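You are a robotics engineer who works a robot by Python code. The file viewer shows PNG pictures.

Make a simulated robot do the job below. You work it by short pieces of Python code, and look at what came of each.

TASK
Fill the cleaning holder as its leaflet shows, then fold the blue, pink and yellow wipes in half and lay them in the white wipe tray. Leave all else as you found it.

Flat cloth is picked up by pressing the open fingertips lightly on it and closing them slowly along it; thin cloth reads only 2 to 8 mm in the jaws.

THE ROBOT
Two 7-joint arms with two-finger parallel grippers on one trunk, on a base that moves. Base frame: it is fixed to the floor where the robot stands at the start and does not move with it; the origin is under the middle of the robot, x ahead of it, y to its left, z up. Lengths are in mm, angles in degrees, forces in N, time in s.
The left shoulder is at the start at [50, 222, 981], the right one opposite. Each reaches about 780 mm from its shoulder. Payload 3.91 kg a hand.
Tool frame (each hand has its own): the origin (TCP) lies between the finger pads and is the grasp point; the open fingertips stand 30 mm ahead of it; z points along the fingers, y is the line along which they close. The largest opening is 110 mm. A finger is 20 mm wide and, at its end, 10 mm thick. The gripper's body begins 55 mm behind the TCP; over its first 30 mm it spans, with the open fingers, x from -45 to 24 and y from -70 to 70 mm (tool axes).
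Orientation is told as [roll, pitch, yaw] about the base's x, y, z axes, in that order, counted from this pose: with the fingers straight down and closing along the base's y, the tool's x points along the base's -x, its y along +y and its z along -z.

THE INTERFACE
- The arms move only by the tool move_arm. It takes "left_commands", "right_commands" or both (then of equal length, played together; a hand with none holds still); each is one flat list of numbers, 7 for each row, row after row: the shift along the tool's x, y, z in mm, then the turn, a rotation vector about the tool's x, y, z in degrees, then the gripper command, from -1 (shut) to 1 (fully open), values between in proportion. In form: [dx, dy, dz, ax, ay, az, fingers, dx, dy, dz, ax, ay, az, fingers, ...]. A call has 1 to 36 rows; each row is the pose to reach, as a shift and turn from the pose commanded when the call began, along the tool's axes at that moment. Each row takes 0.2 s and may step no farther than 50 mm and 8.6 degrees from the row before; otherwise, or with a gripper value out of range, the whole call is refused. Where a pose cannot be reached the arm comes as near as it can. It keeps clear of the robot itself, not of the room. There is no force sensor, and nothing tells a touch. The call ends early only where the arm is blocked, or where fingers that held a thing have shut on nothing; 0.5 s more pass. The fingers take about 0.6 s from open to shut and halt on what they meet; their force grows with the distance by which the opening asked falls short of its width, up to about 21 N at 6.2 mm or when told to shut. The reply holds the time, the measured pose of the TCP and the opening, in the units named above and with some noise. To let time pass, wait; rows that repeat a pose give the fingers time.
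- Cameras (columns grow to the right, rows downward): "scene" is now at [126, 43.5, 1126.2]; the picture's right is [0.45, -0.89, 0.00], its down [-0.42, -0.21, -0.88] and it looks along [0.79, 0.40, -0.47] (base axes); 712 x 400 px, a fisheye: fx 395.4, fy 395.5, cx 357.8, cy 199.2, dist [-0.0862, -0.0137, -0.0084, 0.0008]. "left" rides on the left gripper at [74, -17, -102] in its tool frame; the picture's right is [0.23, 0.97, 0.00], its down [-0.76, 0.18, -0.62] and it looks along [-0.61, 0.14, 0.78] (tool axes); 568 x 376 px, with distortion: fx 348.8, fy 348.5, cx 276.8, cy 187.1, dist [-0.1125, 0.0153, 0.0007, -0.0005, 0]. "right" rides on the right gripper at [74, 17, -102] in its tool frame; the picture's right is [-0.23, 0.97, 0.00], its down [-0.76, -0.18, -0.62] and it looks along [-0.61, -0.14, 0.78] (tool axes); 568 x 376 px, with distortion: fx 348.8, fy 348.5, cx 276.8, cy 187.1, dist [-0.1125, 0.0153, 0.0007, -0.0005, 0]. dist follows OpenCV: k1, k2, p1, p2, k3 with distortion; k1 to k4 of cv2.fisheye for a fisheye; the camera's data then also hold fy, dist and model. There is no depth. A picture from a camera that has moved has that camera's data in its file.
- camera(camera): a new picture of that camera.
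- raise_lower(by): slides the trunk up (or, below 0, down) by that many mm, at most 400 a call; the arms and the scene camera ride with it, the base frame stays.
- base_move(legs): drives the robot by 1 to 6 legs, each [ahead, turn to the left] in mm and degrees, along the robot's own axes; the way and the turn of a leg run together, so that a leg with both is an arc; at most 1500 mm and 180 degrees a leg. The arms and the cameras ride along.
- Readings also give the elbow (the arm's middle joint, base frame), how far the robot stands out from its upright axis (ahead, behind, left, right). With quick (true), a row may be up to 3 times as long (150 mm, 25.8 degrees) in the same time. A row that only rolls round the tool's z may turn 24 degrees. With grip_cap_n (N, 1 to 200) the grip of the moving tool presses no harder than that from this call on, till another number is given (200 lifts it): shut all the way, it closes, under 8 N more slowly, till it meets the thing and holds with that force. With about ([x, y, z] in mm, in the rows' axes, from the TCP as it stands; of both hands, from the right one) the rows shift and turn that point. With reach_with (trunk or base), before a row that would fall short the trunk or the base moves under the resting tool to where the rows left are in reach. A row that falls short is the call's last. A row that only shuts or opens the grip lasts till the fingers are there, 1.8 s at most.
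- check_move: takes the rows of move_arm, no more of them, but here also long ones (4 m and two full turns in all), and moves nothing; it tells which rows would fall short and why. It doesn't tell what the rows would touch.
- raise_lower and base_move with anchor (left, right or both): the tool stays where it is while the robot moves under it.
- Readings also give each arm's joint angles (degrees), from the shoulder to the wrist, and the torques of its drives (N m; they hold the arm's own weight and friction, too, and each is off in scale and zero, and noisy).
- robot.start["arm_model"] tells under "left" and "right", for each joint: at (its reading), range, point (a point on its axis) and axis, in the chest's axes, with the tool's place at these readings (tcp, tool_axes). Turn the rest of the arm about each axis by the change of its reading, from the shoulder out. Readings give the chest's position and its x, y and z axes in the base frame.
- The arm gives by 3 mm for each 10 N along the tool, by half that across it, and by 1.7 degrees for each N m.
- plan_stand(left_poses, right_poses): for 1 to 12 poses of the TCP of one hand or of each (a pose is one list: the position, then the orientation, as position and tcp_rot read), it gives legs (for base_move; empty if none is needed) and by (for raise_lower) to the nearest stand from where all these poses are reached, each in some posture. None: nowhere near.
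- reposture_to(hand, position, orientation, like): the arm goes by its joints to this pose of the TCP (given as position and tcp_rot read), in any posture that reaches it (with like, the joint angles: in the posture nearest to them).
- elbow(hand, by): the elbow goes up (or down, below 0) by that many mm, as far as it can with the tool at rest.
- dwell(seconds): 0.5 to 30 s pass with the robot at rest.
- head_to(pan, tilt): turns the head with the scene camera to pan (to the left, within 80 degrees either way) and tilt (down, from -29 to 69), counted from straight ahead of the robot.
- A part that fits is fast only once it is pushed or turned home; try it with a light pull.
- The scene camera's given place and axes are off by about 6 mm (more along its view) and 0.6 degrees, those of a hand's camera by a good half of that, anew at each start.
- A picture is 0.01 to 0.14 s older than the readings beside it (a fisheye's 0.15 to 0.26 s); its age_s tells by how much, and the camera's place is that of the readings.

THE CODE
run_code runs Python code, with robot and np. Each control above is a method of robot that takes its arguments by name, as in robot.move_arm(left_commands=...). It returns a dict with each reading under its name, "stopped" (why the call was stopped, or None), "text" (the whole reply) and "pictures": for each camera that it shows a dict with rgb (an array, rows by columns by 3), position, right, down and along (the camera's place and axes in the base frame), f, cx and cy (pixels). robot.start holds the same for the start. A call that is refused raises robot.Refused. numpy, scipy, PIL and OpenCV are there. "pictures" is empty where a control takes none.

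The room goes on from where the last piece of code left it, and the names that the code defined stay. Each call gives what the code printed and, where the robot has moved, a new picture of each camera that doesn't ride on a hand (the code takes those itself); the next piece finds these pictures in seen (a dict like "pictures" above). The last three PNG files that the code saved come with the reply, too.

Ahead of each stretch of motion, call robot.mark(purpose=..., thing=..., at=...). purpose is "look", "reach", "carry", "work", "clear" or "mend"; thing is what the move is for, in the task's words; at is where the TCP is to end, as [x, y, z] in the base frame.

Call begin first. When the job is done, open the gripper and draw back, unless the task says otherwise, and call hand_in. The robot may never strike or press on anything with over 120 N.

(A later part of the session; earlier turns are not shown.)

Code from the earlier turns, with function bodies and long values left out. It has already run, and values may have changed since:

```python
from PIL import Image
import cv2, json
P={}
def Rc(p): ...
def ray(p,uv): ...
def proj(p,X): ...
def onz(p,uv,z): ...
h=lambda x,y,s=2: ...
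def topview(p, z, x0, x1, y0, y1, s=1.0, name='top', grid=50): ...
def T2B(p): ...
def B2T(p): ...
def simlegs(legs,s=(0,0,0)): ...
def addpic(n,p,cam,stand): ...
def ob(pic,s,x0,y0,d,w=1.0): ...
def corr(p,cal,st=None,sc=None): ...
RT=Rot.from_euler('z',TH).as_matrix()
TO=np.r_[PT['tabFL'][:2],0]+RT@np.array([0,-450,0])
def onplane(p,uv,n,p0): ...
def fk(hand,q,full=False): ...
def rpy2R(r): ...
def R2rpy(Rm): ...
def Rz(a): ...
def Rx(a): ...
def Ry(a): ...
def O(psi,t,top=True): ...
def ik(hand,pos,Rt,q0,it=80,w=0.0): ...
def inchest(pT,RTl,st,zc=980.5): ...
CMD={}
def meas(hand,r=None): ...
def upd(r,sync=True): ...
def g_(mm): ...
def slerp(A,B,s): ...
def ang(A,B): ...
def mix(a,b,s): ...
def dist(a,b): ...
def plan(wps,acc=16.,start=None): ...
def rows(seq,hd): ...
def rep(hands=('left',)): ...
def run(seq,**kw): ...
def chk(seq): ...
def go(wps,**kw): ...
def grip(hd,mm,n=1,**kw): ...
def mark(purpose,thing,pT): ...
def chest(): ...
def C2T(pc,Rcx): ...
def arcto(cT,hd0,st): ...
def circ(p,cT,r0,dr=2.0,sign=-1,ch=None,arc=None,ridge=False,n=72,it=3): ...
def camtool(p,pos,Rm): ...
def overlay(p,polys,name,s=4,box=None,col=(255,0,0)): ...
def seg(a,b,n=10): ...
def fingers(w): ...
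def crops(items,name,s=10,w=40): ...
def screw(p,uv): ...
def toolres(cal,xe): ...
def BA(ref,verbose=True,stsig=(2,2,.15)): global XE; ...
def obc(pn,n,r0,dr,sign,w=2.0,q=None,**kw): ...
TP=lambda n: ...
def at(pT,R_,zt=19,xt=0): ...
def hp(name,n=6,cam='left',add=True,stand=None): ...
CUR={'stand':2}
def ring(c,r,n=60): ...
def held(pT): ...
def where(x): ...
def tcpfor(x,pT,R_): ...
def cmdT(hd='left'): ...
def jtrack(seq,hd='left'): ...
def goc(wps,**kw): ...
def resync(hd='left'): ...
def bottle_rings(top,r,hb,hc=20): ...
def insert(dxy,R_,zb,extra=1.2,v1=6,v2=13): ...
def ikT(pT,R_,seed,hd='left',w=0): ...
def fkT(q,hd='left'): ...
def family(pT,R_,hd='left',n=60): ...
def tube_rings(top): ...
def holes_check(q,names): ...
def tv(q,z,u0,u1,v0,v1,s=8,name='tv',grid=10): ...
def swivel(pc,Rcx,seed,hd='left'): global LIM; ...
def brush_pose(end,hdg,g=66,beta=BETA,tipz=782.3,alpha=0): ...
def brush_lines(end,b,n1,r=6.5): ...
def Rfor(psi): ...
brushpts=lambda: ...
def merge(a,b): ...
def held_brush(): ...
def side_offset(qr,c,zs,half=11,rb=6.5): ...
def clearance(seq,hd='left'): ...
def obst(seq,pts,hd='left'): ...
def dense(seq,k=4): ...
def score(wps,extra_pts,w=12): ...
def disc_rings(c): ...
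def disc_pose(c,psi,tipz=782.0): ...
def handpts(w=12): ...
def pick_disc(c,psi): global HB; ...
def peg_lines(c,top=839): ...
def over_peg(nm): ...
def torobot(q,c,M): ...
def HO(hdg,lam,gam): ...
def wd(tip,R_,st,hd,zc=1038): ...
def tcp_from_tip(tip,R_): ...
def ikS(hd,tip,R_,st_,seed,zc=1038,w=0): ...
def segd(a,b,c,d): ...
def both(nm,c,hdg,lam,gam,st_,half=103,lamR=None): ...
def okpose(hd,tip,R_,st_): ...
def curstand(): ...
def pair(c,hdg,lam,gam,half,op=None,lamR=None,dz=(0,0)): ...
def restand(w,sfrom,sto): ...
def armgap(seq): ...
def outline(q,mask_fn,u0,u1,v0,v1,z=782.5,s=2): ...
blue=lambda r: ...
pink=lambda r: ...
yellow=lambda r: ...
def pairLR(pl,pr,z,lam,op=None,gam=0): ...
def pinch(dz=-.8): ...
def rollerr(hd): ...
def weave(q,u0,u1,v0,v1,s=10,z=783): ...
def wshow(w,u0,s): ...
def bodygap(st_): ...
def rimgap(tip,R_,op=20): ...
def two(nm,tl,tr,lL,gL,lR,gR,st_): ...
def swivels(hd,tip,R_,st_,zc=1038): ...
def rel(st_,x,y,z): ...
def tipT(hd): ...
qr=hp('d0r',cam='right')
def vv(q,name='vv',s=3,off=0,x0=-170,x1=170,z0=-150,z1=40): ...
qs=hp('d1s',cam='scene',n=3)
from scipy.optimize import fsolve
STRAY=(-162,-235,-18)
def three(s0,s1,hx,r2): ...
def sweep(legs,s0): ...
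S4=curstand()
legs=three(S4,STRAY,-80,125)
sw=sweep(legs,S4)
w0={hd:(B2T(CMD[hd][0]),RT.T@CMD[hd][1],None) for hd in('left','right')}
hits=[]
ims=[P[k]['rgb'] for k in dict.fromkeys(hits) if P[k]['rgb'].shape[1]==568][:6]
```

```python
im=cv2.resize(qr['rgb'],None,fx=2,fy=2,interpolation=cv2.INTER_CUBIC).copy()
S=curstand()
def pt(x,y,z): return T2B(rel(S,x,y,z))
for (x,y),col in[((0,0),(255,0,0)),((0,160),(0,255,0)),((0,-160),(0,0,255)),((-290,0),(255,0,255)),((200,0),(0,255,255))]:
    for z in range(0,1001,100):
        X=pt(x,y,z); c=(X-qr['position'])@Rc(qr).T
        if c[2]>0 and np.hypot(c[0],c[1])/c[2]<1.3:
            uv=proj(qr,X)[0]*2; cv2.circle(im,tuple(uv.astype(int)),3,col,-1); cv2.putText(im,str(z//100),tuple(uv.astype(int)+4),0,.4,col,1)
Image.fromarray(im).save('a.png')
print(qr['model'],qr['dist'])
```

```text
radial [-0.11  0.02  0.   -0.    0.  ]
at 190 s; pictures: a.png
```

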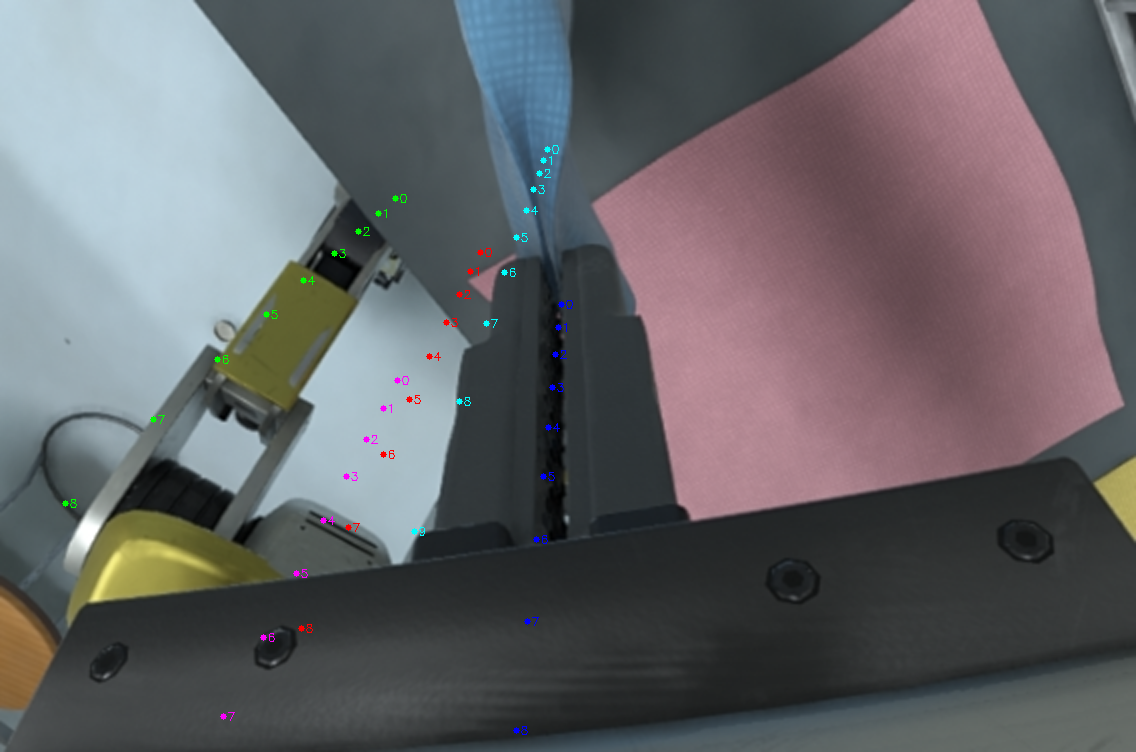

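```python
w=restand(w0,S4,STRAY)
mark('carry','blue wipe',w['left'][0])
r=robot.base_move(legs=legs[:2]); upd(r); print(r['stopped'],np.round(curstand(),1),np.round(simlegs(legs[:2],S4),1))
s=curstand(); a3=STRAY[2]-s[2]
# one arc to the stand: length from the wanted depth
d3=fsolve(lambda d:simlegs([[d[0],a3]],s)[0]-STRAY[0],[130])[0]; e=simlegs([[d3,a3]],s); print(d3,a3,np.round(e,1))
sw=sweep([[d3,a3]],s); g=(min(bodygap(x)[0] for x in sw),min(bodygap(x)[1] for x in sw)); print(g)
assert r['stopped'] is None and g[0]>=28 and g[1]>=26
r=robot.base_move(legs=[[float(d3),float(a3)]]); upd(r); print(r['stopped'],np.round(curstand(),1),bodygap(curstand()))
rep(['left','right'])
```

```text
None [-246.3 -142.   -80.7] [-246.6 -137.8  -80. ]
136.18150182697732 62.70734097164133 [-162.  -240.3  -18. ]
(38, 31)
stopped in leg 1: the robot was blocked (the scanner: something stands in the base's way); the commanded pose is now the measured one [-199.4 -218.6  -36.6] (99, 36)
left t 202.8 T [ 274.4 -362.6  984.4] err [0. 0. 0.] ang 0.0 open 2.3 q [114.4, 35.4, -97.4, 96.4, -81.1, 98.1, 106.1] elb [ 253.  -83. 1140.] zc 1037.1
right t 202.8 T [  68.2 -400.4  984.2] err [0. 0. 0.] ang 0.0 open 3.0 q [152.4, 9.8, -122.8, 115.2, -38.5, 50.1, 26.5] elb [-194. -542. 1295.] zc 1037.1
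at 203 s; pictures: scene
```

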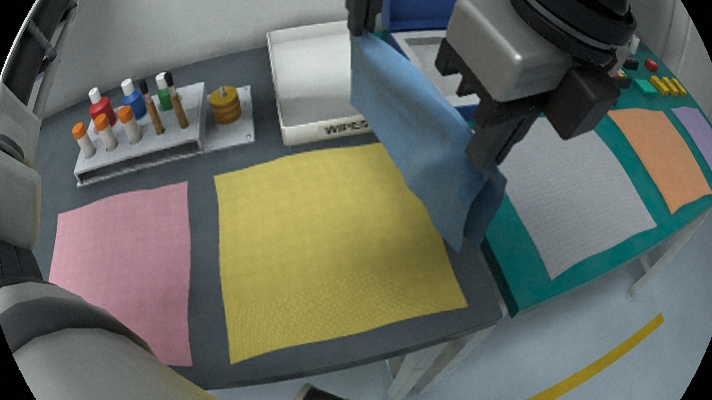

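```python
print(r['text'])
qs=hp('e0s',cam='scene',n=4); ql=hp('e0l',cam='left',n=2); qr=hp('e0r',cam='right',n=2)
Image.fromarray(cv2.resize(qs['rgb'],None,fx=2,fy=2,interpolation=cv2.INTER_CUBIC)).save('a.png')
Image.fromarray(cv2.resize(qr['rgb'],None,fx=2,fy=2,interpolation=cv2.INTER_CUBIC)).save('b.png')
Image.fromarray(cv2.resize(ql['rgb'],None,fx=2,fy=2,interpolation=cv2.INTER_CUBIC)).save('c.png')
```

```text
t: 202.8
left_position: [741.8, -82.0, 984.4]
left_tcp_rot: [0.0, 12.0, -160.0]
left_opening: 2.3
left_joint angles: [114.4, 35.4, -97.4, 96.4, -81.1, 98.1, 106.1]
left_joint torques: [11.94, -0.66, 5.65, -1.41, -0.46, 0.16, -0.07]
left_elbow: [673.0, 190.0, 1140.0]
right_position: [545.0, -154.4, 984.2]
right_tcp_rot: [-0.1, 12.1, -160.0]
right_opening: 3.0
right_joint angles: [152.4, 9.8, -122.8, 115.2, -38.5, 50.1, 26.5]
right_joint torques: [9.35, 2.99, 2.43, -3.97, -0.1, -0.1, -0.02]
right_elbow: [311.0, -338.0, 1295.0]
trunk travel left (down, up): [-279.0, 203.0]
robot x, y, heading: [254.3, -22.0, -26.8]
stands out: [520.0, 290.0, 440.0, 320.0]
chest position: [250.4, -20.8, 1037.1]
chest axes: [[0.8929, -0.4503, 0.0], [0.4503, 0.8929, 0.0], [0.0, 0.0, 1.0]]
head pan, tilt: [22.0, 52.1]
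stopped in leg 1: the robot was blocked (the scanner: something stands in the base's way); the commanded pose is now the measured one
at 203 s; pictures: a.png, b.png, c.png
```

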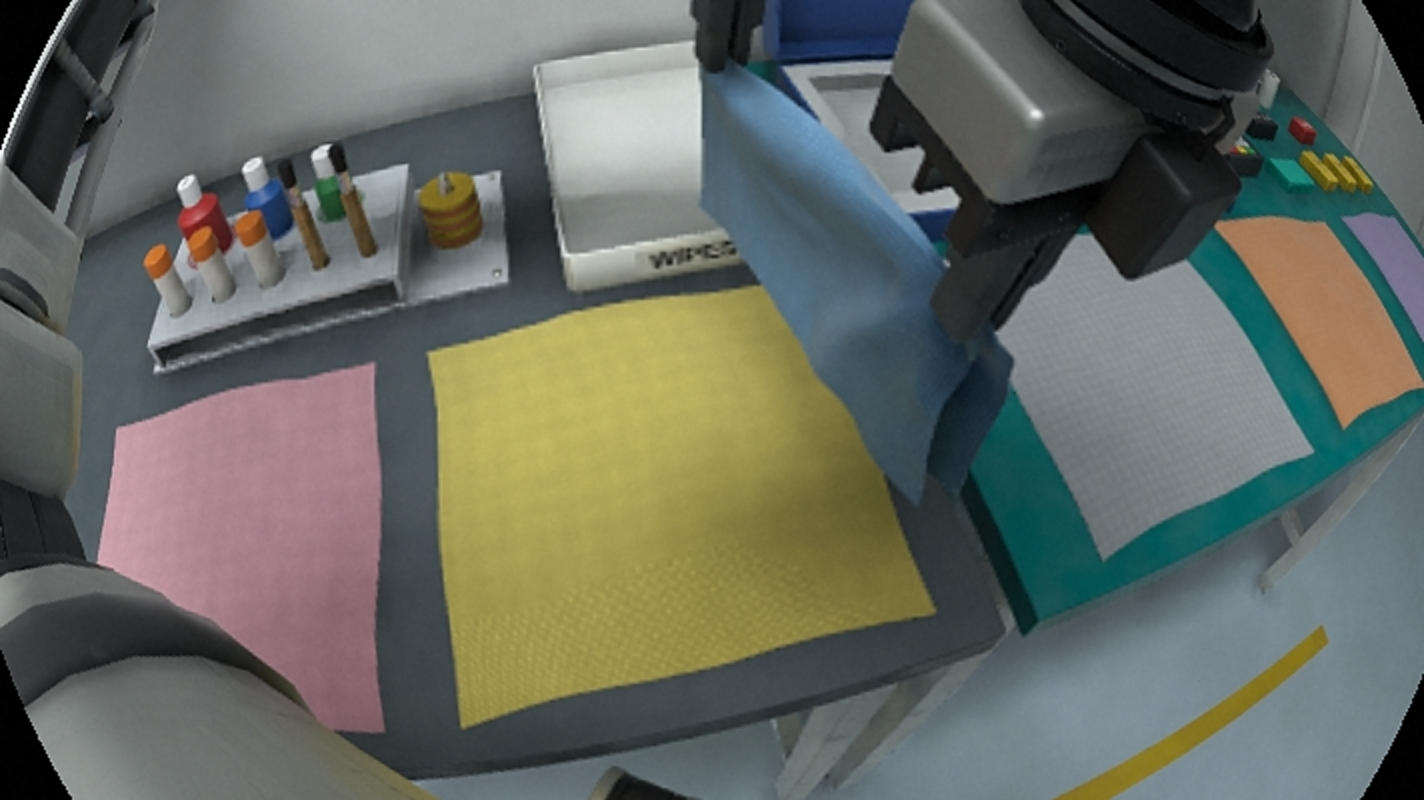

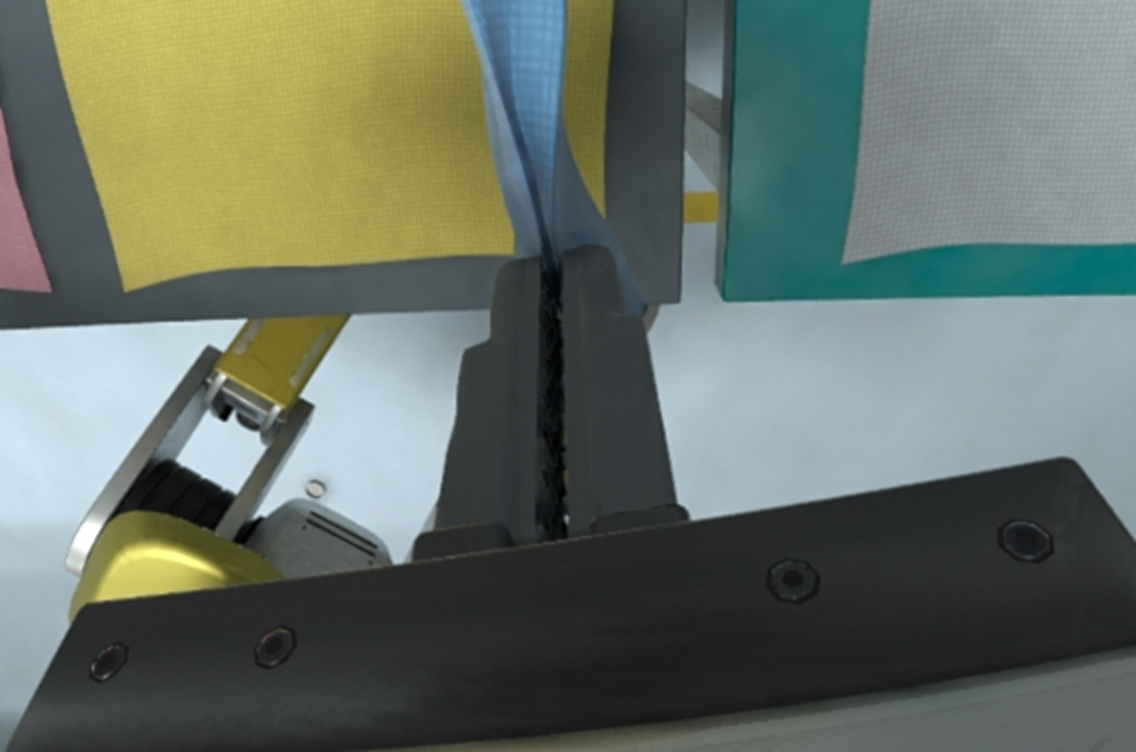

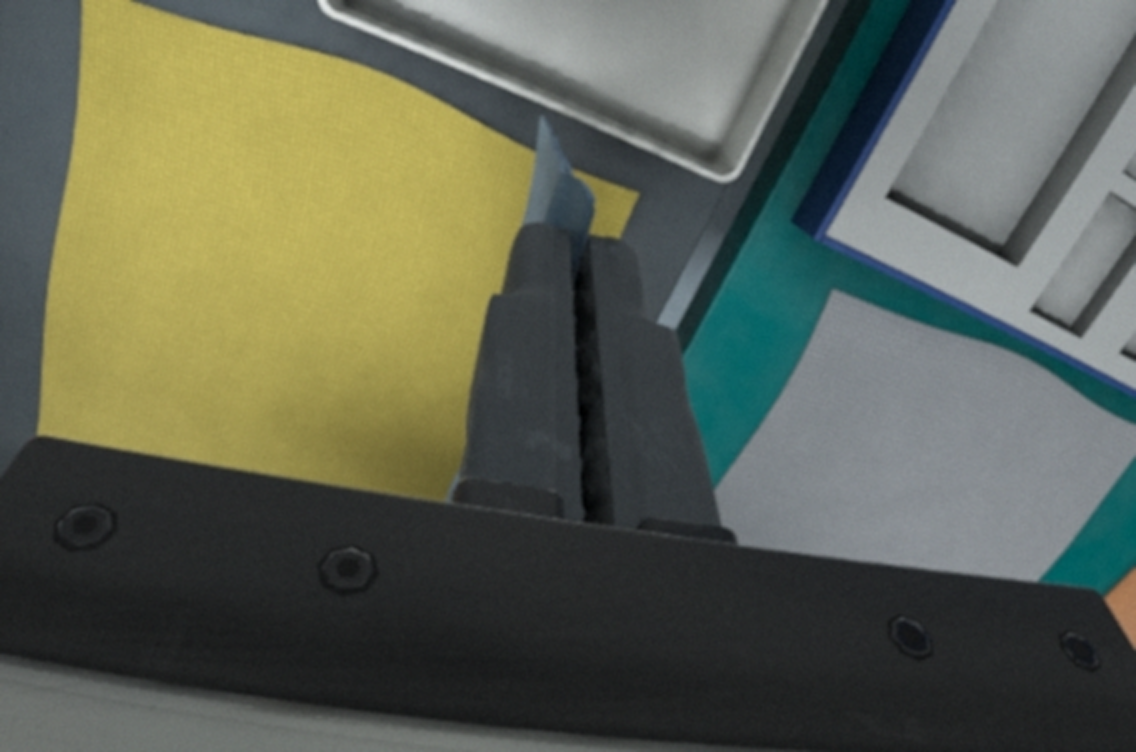

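```python
s=curstand()
def bestj2(tip,R_,st_,zc=1037):
    b=None
    for q1,q3 in[(110,-115),(95,-95),(85,-85)]:
        q,e,pts=ikS('right',np.array(tip,float),R_,st_,[q1,0,q3,85,-100,70,60],zc)
        if e<1 and (b is None or q[1]>b[1]): b=q
    return None if b is None else (int(b[1]),int(b[3]),int(b[5]),int(b[6]))
for hd_ in(-36.6,-32,-28,-24,-20):
    st_=(s[0],s[1],hd_)
    print(hd_,bodygap(st_),'L td/end',[(l,round(wd([552,-408,900],HO(0,l,32),st_,'left')),round(wd([552,-308,793],HO(0,l,18),st_,'left'))) for l in(26,30,34,38)])
    for l,g in[(22,0),(26,0),(26,8),(32,0),(32,8)]:
        print('     R',l,g,round(wd([342,-318,793],HO(0,l,g),st_,'right')),bestj2([342,-318,793],HO(0,l,g),st_),'td',bestj2([342,-410,890],HO(0,l,g+8),st_),rimgap([342,-318,793],HO(0,l,g))[0][0])
```

```text
-36.6 (99, 36) L td/end [(26, 537, 517), (30, 526, 506), (34, 516, 496), (38, 507, 487)]
     R 22 0 563 None td (-18, 45, 77, 27) 18
     R 26 0 550 None td (-14, 53, 74, 32) 16
     R 26 8 557 None td (-18, 52, 76, 33) 14
     R 32 0 532 (-19, 58, 61, 48) td (-10, 62, 70, 38) 12
     R 32 8 538 None td (-13, 61, 72, 39) 10
-32 (97, 43) L td/end [(26, 554, 533), (30, 543, 522), (34, 533, 512), (38, 525, 503)]
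     R 22 0 548 (-19, 49, 68, 40) td (-10, 54, 79, 32) 18
     R 26 0 535 (-16, 56, 66, 45) td (-7, 60, 76, 36) 16
     R 26 8 542 (-21, 53, 69, 46) td (-11, 59, 78, 37) 14
     R 32 0 517 (-13, 64, 62, 53) td (-3, 69, 71, 42) 12
     R 32 8 523 (-17, 61, 66, 53) td (-6, 68, 74, 43) 10
-28 (94, 49) L td/end [(26, 569, 548), (30, 558, 537), (34, 549, 527), (38, 540, 518)]
     R 22 0 534 (-13, 56, 69, 45) td (-4, 60, 80, 36) 18
     R 26 0 521 (-10, 62, 67, 50) td (-1, 66, 77, 40) 16
     R 26 8 529 (-15, 59, 71, 50) td (-4, 65, 80, 41) 14
     R 32 0 503 (-7, 69, 63, 57) td (2, 74, 73, 46) 12
     R 32 8 510 (-12, 67, 68, 57) td (-1, 73, 76, 46) 10
-24 (89, 57) L td/end [(26, 584, 563), (30, 574, 552), (34, 564, 542), (38, 556, 533)]
     R 22 0 520 (-6, 62, 70, 49) td (2, 67, 81, 40) 18
     R 26 0 507 (-4, 68, 68, 54) td (4, 72, 78, 43) 16
     R 26 8 515 (-9, 65, 72, 54) td (1, 71, 81, 44) 14
     R 32 0 489 (-1, 75, 65, 61) td (8, 79, 74, 49) 12
     R 32 8 497 (-6, 72, 69, 61) td (4, 78, 78, 49) 10
-20 (83, 65) L td/end [(26, 600, 578), (30, 590, 568), (34, 580, 558), (38, 572, 549)]
     R 22 0 506 (0, 68, 71, 53) td (8, 72, 82, 43) 18
     R 26 0 493 (1, 73, 69, 57) td (10, 77, 79, 47) 16
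     R 26 8 501 (-3, 70, 73, 58) td (6, 76, 83, 47) 14
     R 32 0 475 (3, 79, 66, 64) td (14, 84, 76, 52) 12
     R 32 8 483 (-1, 77, 71, 64) td (10, 83, 79, 52) 10
at 203 s; pictures: none, as the robot has not moved
```

```python
s=curstand(); w0={hd:(B2T(CMD[hd][0]),RT.T@CMD[hd][1],None) for hd in('left','right')}
w=restand(w0,s,(s[0],s[1],-29))
mark('carry','blue wipe',w['left'][0])
r=robot.base_move(legs=[[0,float(-29-s[2])]]); upd(r); print(r['stopped'],np.round(curstand(),1),bodygap(curstand()))
rep(['left','right'])
print(CUR)
```

```text
None [-199.4 -218.8  -29.2] (95, 47)
left t 203.9 T [ 288.7 -300.7  984.4] err [0. 0. 0.] ang 0.0 open 2.3 q [114.4, 35.4, -97.4, 96.5, -81.1, 98.1, 106.2] elb [ 231.  -26. 1140.] zc 1037.1
right t 203.9 T [  89.5 -364.5  984.1] err [0. 0. 0.] ang 0.0 open 3.0 q [152.4, 9.7, -122.8, 115.1, -38.5, 50.1, 26.5] elb [-153. -538. 1295.] zc 1037.1
{'stand': 4}
at 204 s; pictures: scene
```

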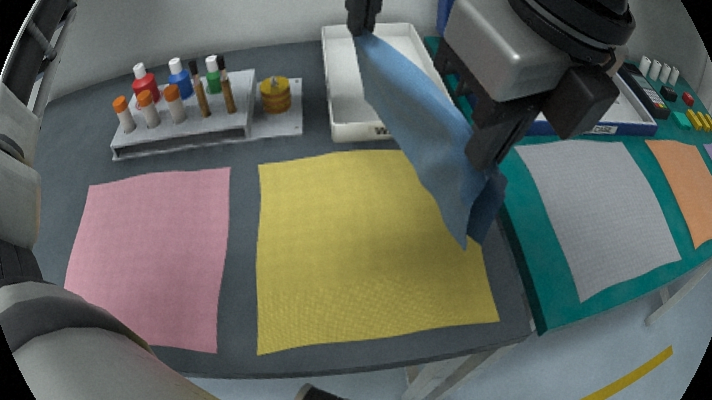

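```python
CUR['stand']=5
qs=hp('f0s',cam='scene',n=6); ql=hp('f0l',cam='left',n=4)
tv(qs,814.5,260,640,-480,-220,3,'a',20); tv(ql,814.5,260,440,-480,-220,4,'b',10); tv(ql,782.5,140,330,-480,-140,4,'c',10);
```

```text
at 207 s; pictures: a.png, b.png, c.png
```

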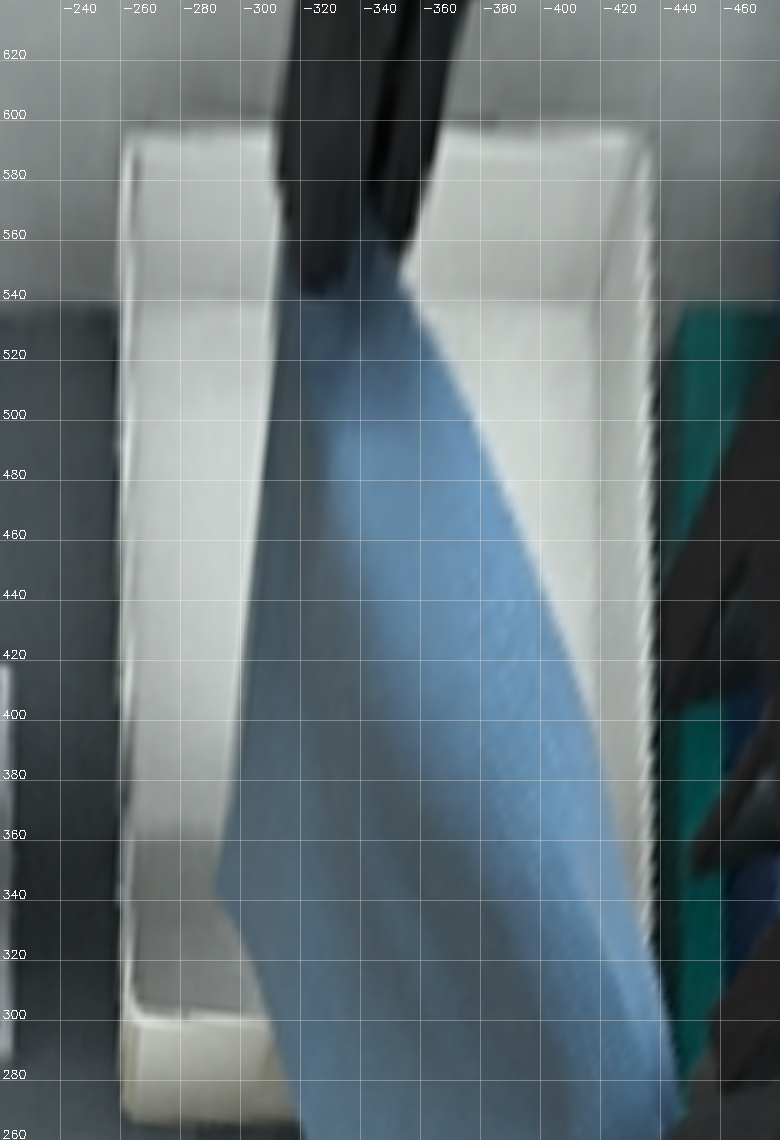

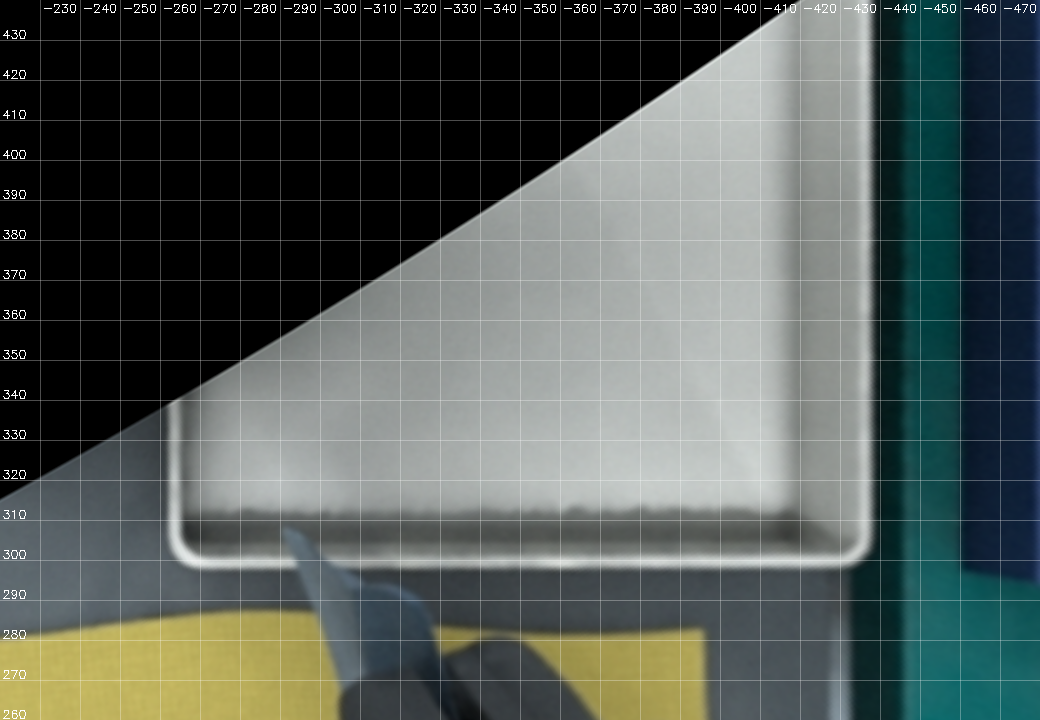

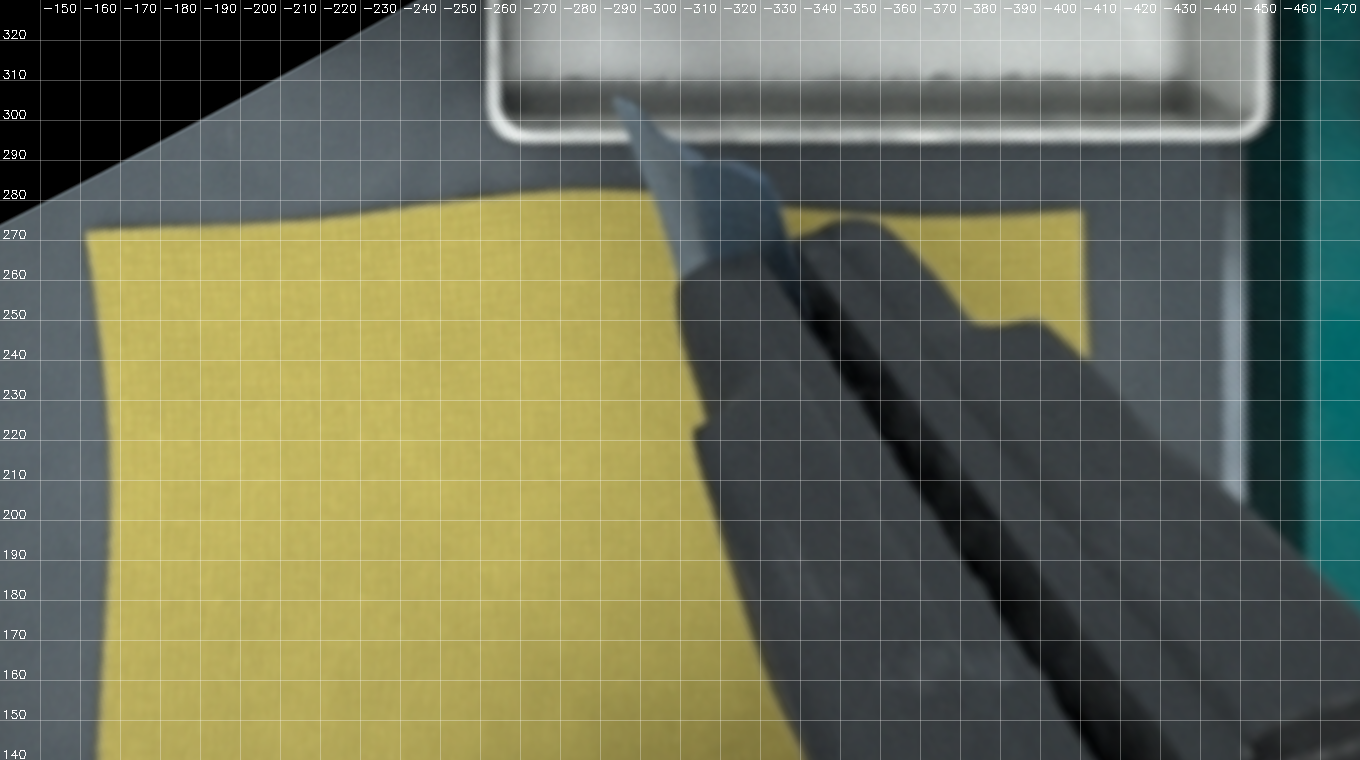

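```python
def LR(tl,tr,lL,gL,lR,gR,op=None,**kw):
    RL,RR_=HO(0,lL,gL),HO(0,lR,gR)
    return dict(left=(tcp_from_tip(tl,RL),RL,op),right=(tcp_from_tip(tr,RR_),RR_,op),**kw)
UL,UR=552,342
hov=LR([UL,-402,935],[UR,-405,928],30,30,26,14,v=30)
lay=[LR([UL,-402,900],[UR,-405,893],30,30,26,14,v=12,b=8),LR([UL,-345,852],[UR,-352,848],30,26,26,11,v=14,b=20),LR([UL,-308,795],[UR,-316,795],30,20,26,8,v=12)]
seq=plan([hov]+lay); t=chk(seq); print(t); print(armgap(seq)); clearance(seq,'left'); clearance(seq,'right')
for hd in('left','right'):
    for q,e in jtrack(seq,hd)[::4]: print(hd,q.round(0),round(e,1))
```

```text
23 rows: every row is in reach
every row is in reach
59
gaps {'wrist': 128, 'flange': 100, 'cam': 37, 'bodyA': 97, 'bodyB': 97}
gaps {'wrist': 286, 'flange': 300, 'cam': 236, 'bodyA': 300, 'bodyB': 300}
left [114.  35. -98.  95. -83.  97. 104.] 0.0
left [108.  34. -97.  79. -94.  79.  88.] 0.0
left [ 99.  26. -93.  52. -96.  58.  67.] 0.0
left [ 94.  26. -94.  49. -96.  51.  63.] 0.0
left [ 91.  33. -96.  56. -99.  49.  65.] 0.0
left [  89.   35.  -98.   58. -101.   48.   65.] 0.0
right [ 152.    8. -124.  113.  -39.   50.   27.] 0.0
right [ 145.   -5. -130.   94.  -44.   48.   29.] 0.0
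right [ 133.  -18. -138.   68.  -47.   50.   30.] 0.0
right [ 126.  -22. -140.   64.  -51.   47.   35.] 0.1
right [ 118.  -22. -131.   62.  -67.   51.   45.] 0.2
right [ 108.  -22. -124.   59.  -80.   55.   51.] 0.4
at 207 s; pictures: scene
```

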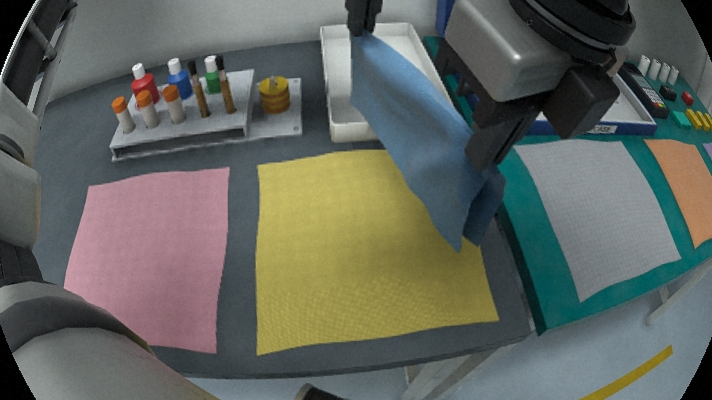

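```python
mark('carry','blue wipe',hov['left'][0])
run(plan([hov],acc=9))
qs=hp('g0s',cam='scene',n=4); ql=hp('g0l',cam='left',n=3); qr=hp('g0r',cam='right',n=3)
Image.fromarray(cv2.resize(qs['rgb'][0:250,200:560],None,fx=4,fy=4,interpolation=cv2.INTER_CUBIC)).save('a.png')
Image.fromarray(cv2.resize(qr['rgb'],None,fx=2,fy=2,interpolation=cv2.INTER_CUBIC)).save('b.png')
Image.fromarray(cv2.resize(ql['rgb'],None,fx=2,fy=2,interpolation=cv2.INTER_CUBIC)).save('c.png')
```

```text
left t 209.4 T [ 536.7 -388.3  957.6] err [-0.3  0.7  0.1] ang 0.12 open 2.6 q [96.8, 23.5, -91.0, 45.0, -94.6, 55.0, 61.0] elb [ 245.  -97. 1071.] zc 1037.9
right t 209.4 T [ 329.9 -398.6  953.8] err [ 1.1 -0.1 -0.4] ang 0.15 open 3.0 q [120.2, -12.2, -120.5, 61.8, -72.9, 62.3, 37.5] elb [  -4. -491. 1174.] zc 1037.9
at 210 s; pictures: scene, a.png, b.png, c.png
```

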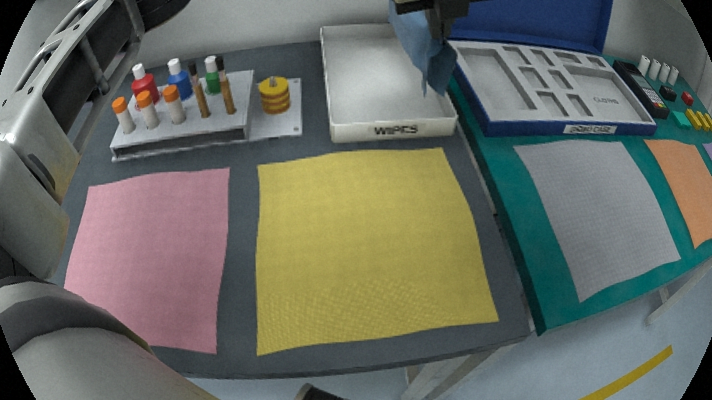

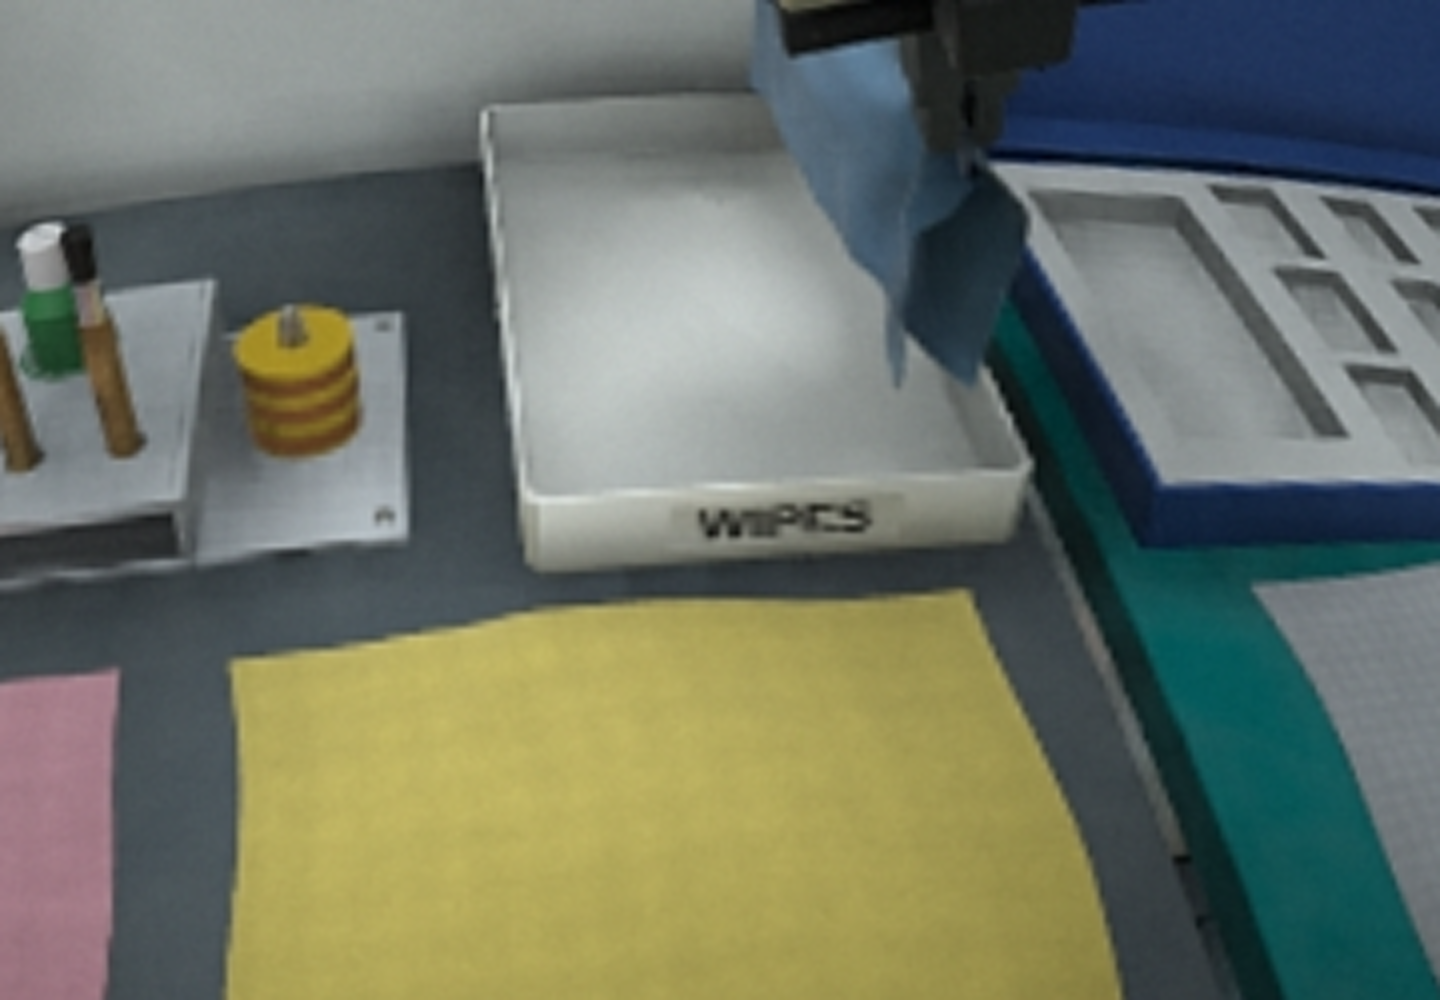

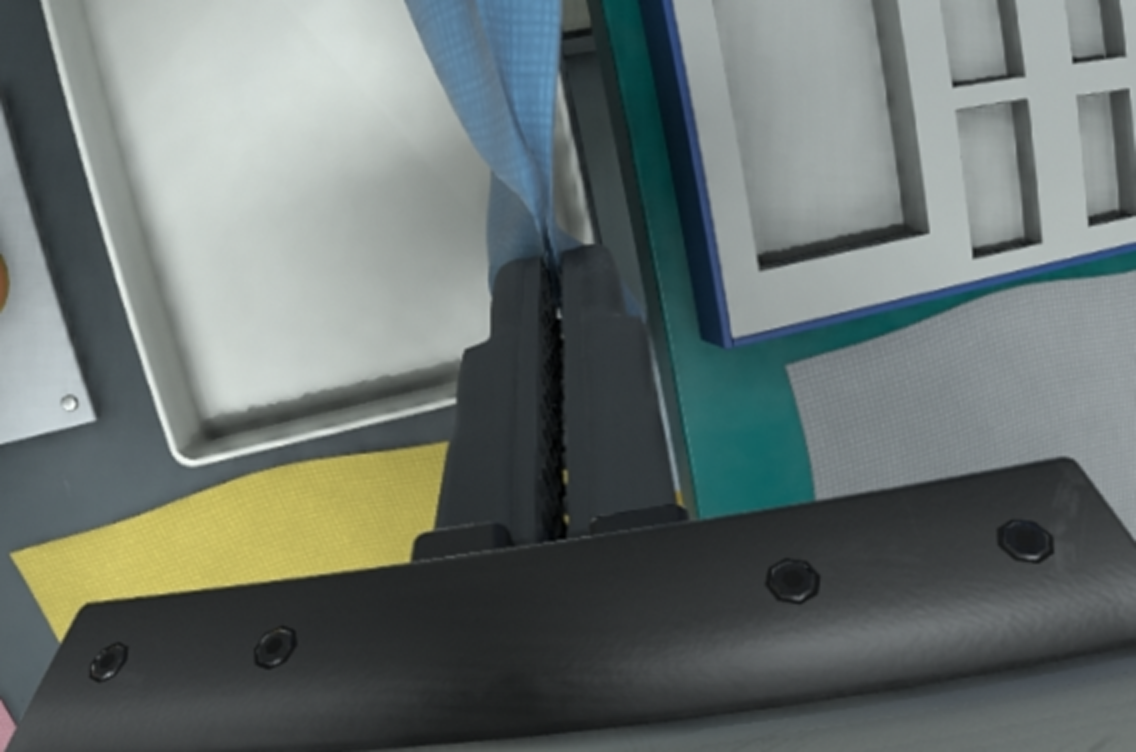

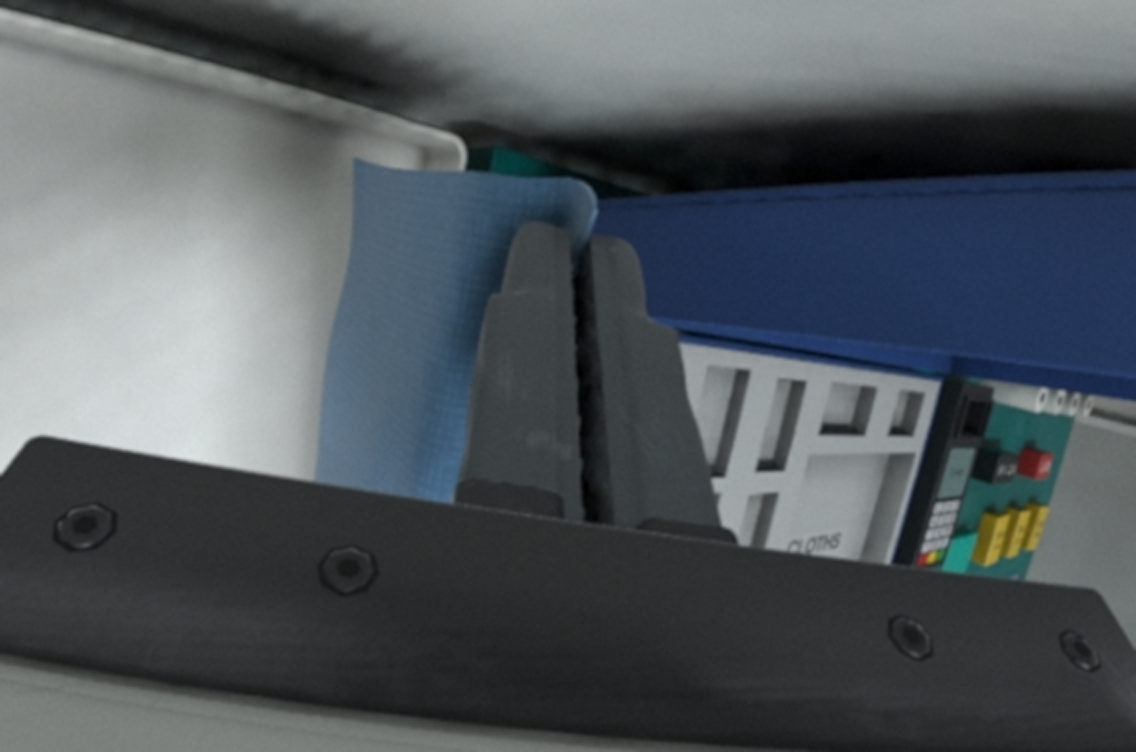

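```python
for z in(815,822,830):
    print(z,'far',B2T(onz(ql,np.array([[355/2-.25,158/2-.25]]),z)).round(),'far edge',B2T(onz(ql,np.array([[318/2,480/2]]),z)).round(),
      'near',B2T(onz(qs,np.array([[200+897/4-.4,388/4-.4]]),z)).round(),B2T(onz(qs,np.array([[200+975/4-.4,385/4-.4]]),z)).round())
for z in(925,935,945): print(z,'apex far',B2T(onz(ql,np.array([[590/2,185/2]]),z)).round())
qs2=hp('g1s',cam='scene',n=2)
Image.fromarray(cv2.resize(qs2['rgb'][0:250,200:560],None,fx=4,fy=4,interpolation=cv2.INTER_CUBIC)).save('a.png')
```

```text
815 far [ 575. -395.  815.] far edge [ 460. -400.  815.] near [ 349. -399.  815.] [ 350. -429.  815.]
822 far [ 575. -392.  822.] far edge [ 463. -397.  822.] near [ 340. -396.  822.] [ 341. -425.  822.]
830 far [ 574. -390.  830.] far edge [ 466. -394.  830.] near [ 330. -392.  830.] [ 330. -421.  830.]
925 apex far [ 571. -410.  925.]
935 apex far [ 569. -403.  935.]
945 apex far [ 567. -395.  945.]
at 210 s; pictures: a.png
```

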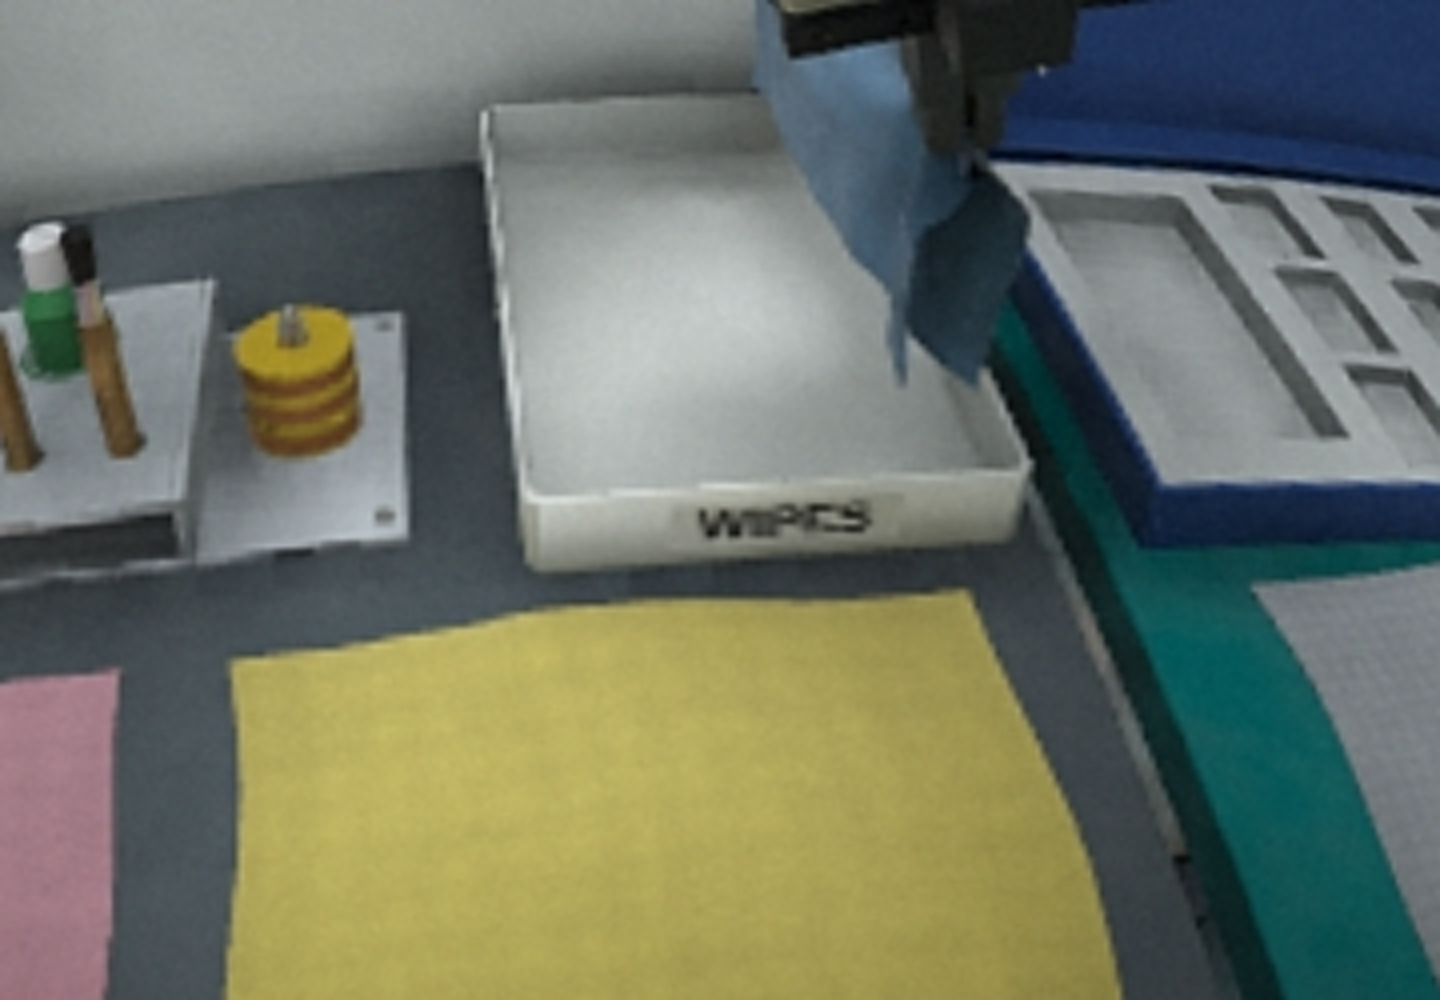

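```python
lay=[LR([UL,-420,908],[UR,-414,901],30,30,26,14,v=12,b=8),
     LR([UL,-410,895],[UR,-405,888],30,30,26,14,v=10,b=6),
     LR([UL,-375,872],[UR,-372,866],30,27,26,13,v=12,b=15),
     LR([UL,-335,838],[UR,-338,834],30,21,26,11,v=13,b=15),
     LR([UL,-305,797],[UR,-309,797],30,14,26,9,v=11)]
print(rimgap([UL,-305,797],HO(0,30,14),16),rimgap([UR,-309,797],HO(0,26,9),16))
seq=plan(lay,acc=9); t=chk(seq); assert 'every row is in reach' in t
mark('work','blue wipe',lay[-1]['left'][0])
run(seq)
def look3(n):
    qs=hp(n+'s',cam='scene',n=4); ql=hp(n+'l',cam='left',n=3); qr=hp(n+'r',cam='right',n=3)
    Image.fromarray(cv2.resize(qs['rgb'][0:180,270:510],None,fx=5,fy=5,interpolation=cv2.INTER_CUBIC)).save('a.png')
    Image.fromarray(cv2.resize(qr['rgb'],None,fx=2,fy=2,interpolation=cv2.INTER_CUBIC)).save('b.png')
    Image.fromarray(cv2.resize(ql['rgb'],None,fx=2,fy=2,interpolation=cv2.INTER_CUBIC)).save('c.png')
    return qs,ql,qr
qs,ql,qr=look3('h0')
```

```text
([160, 32, 10, 97], 64, 788) ([16, 242, 16, 96], 76, 790)
17 rows: every row is in reach
left t 213.9 T [ 536.1 -298.4  821.9] err [-0.9  0.3 -0.3] ang 0.31 open 2.3 q [88.6, 33.5, -100.0, 56.8, -104.4, 52.5, 64.1] elb [ 250.  -46. 1028.] zc 1037.2
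right t 213.9 T [ 329.8 -304.5  823.2] err [ 1.   0.3 -0.4] ang 0.24 open 3.0 q [99.2, -22.4, -114.8, 55.7, -93.7, 61.2, 52.3] elb [  32. -454. 1072.] zc 1037.2
at 214 s; pictures: scene, a.png, b.png, c.png
```

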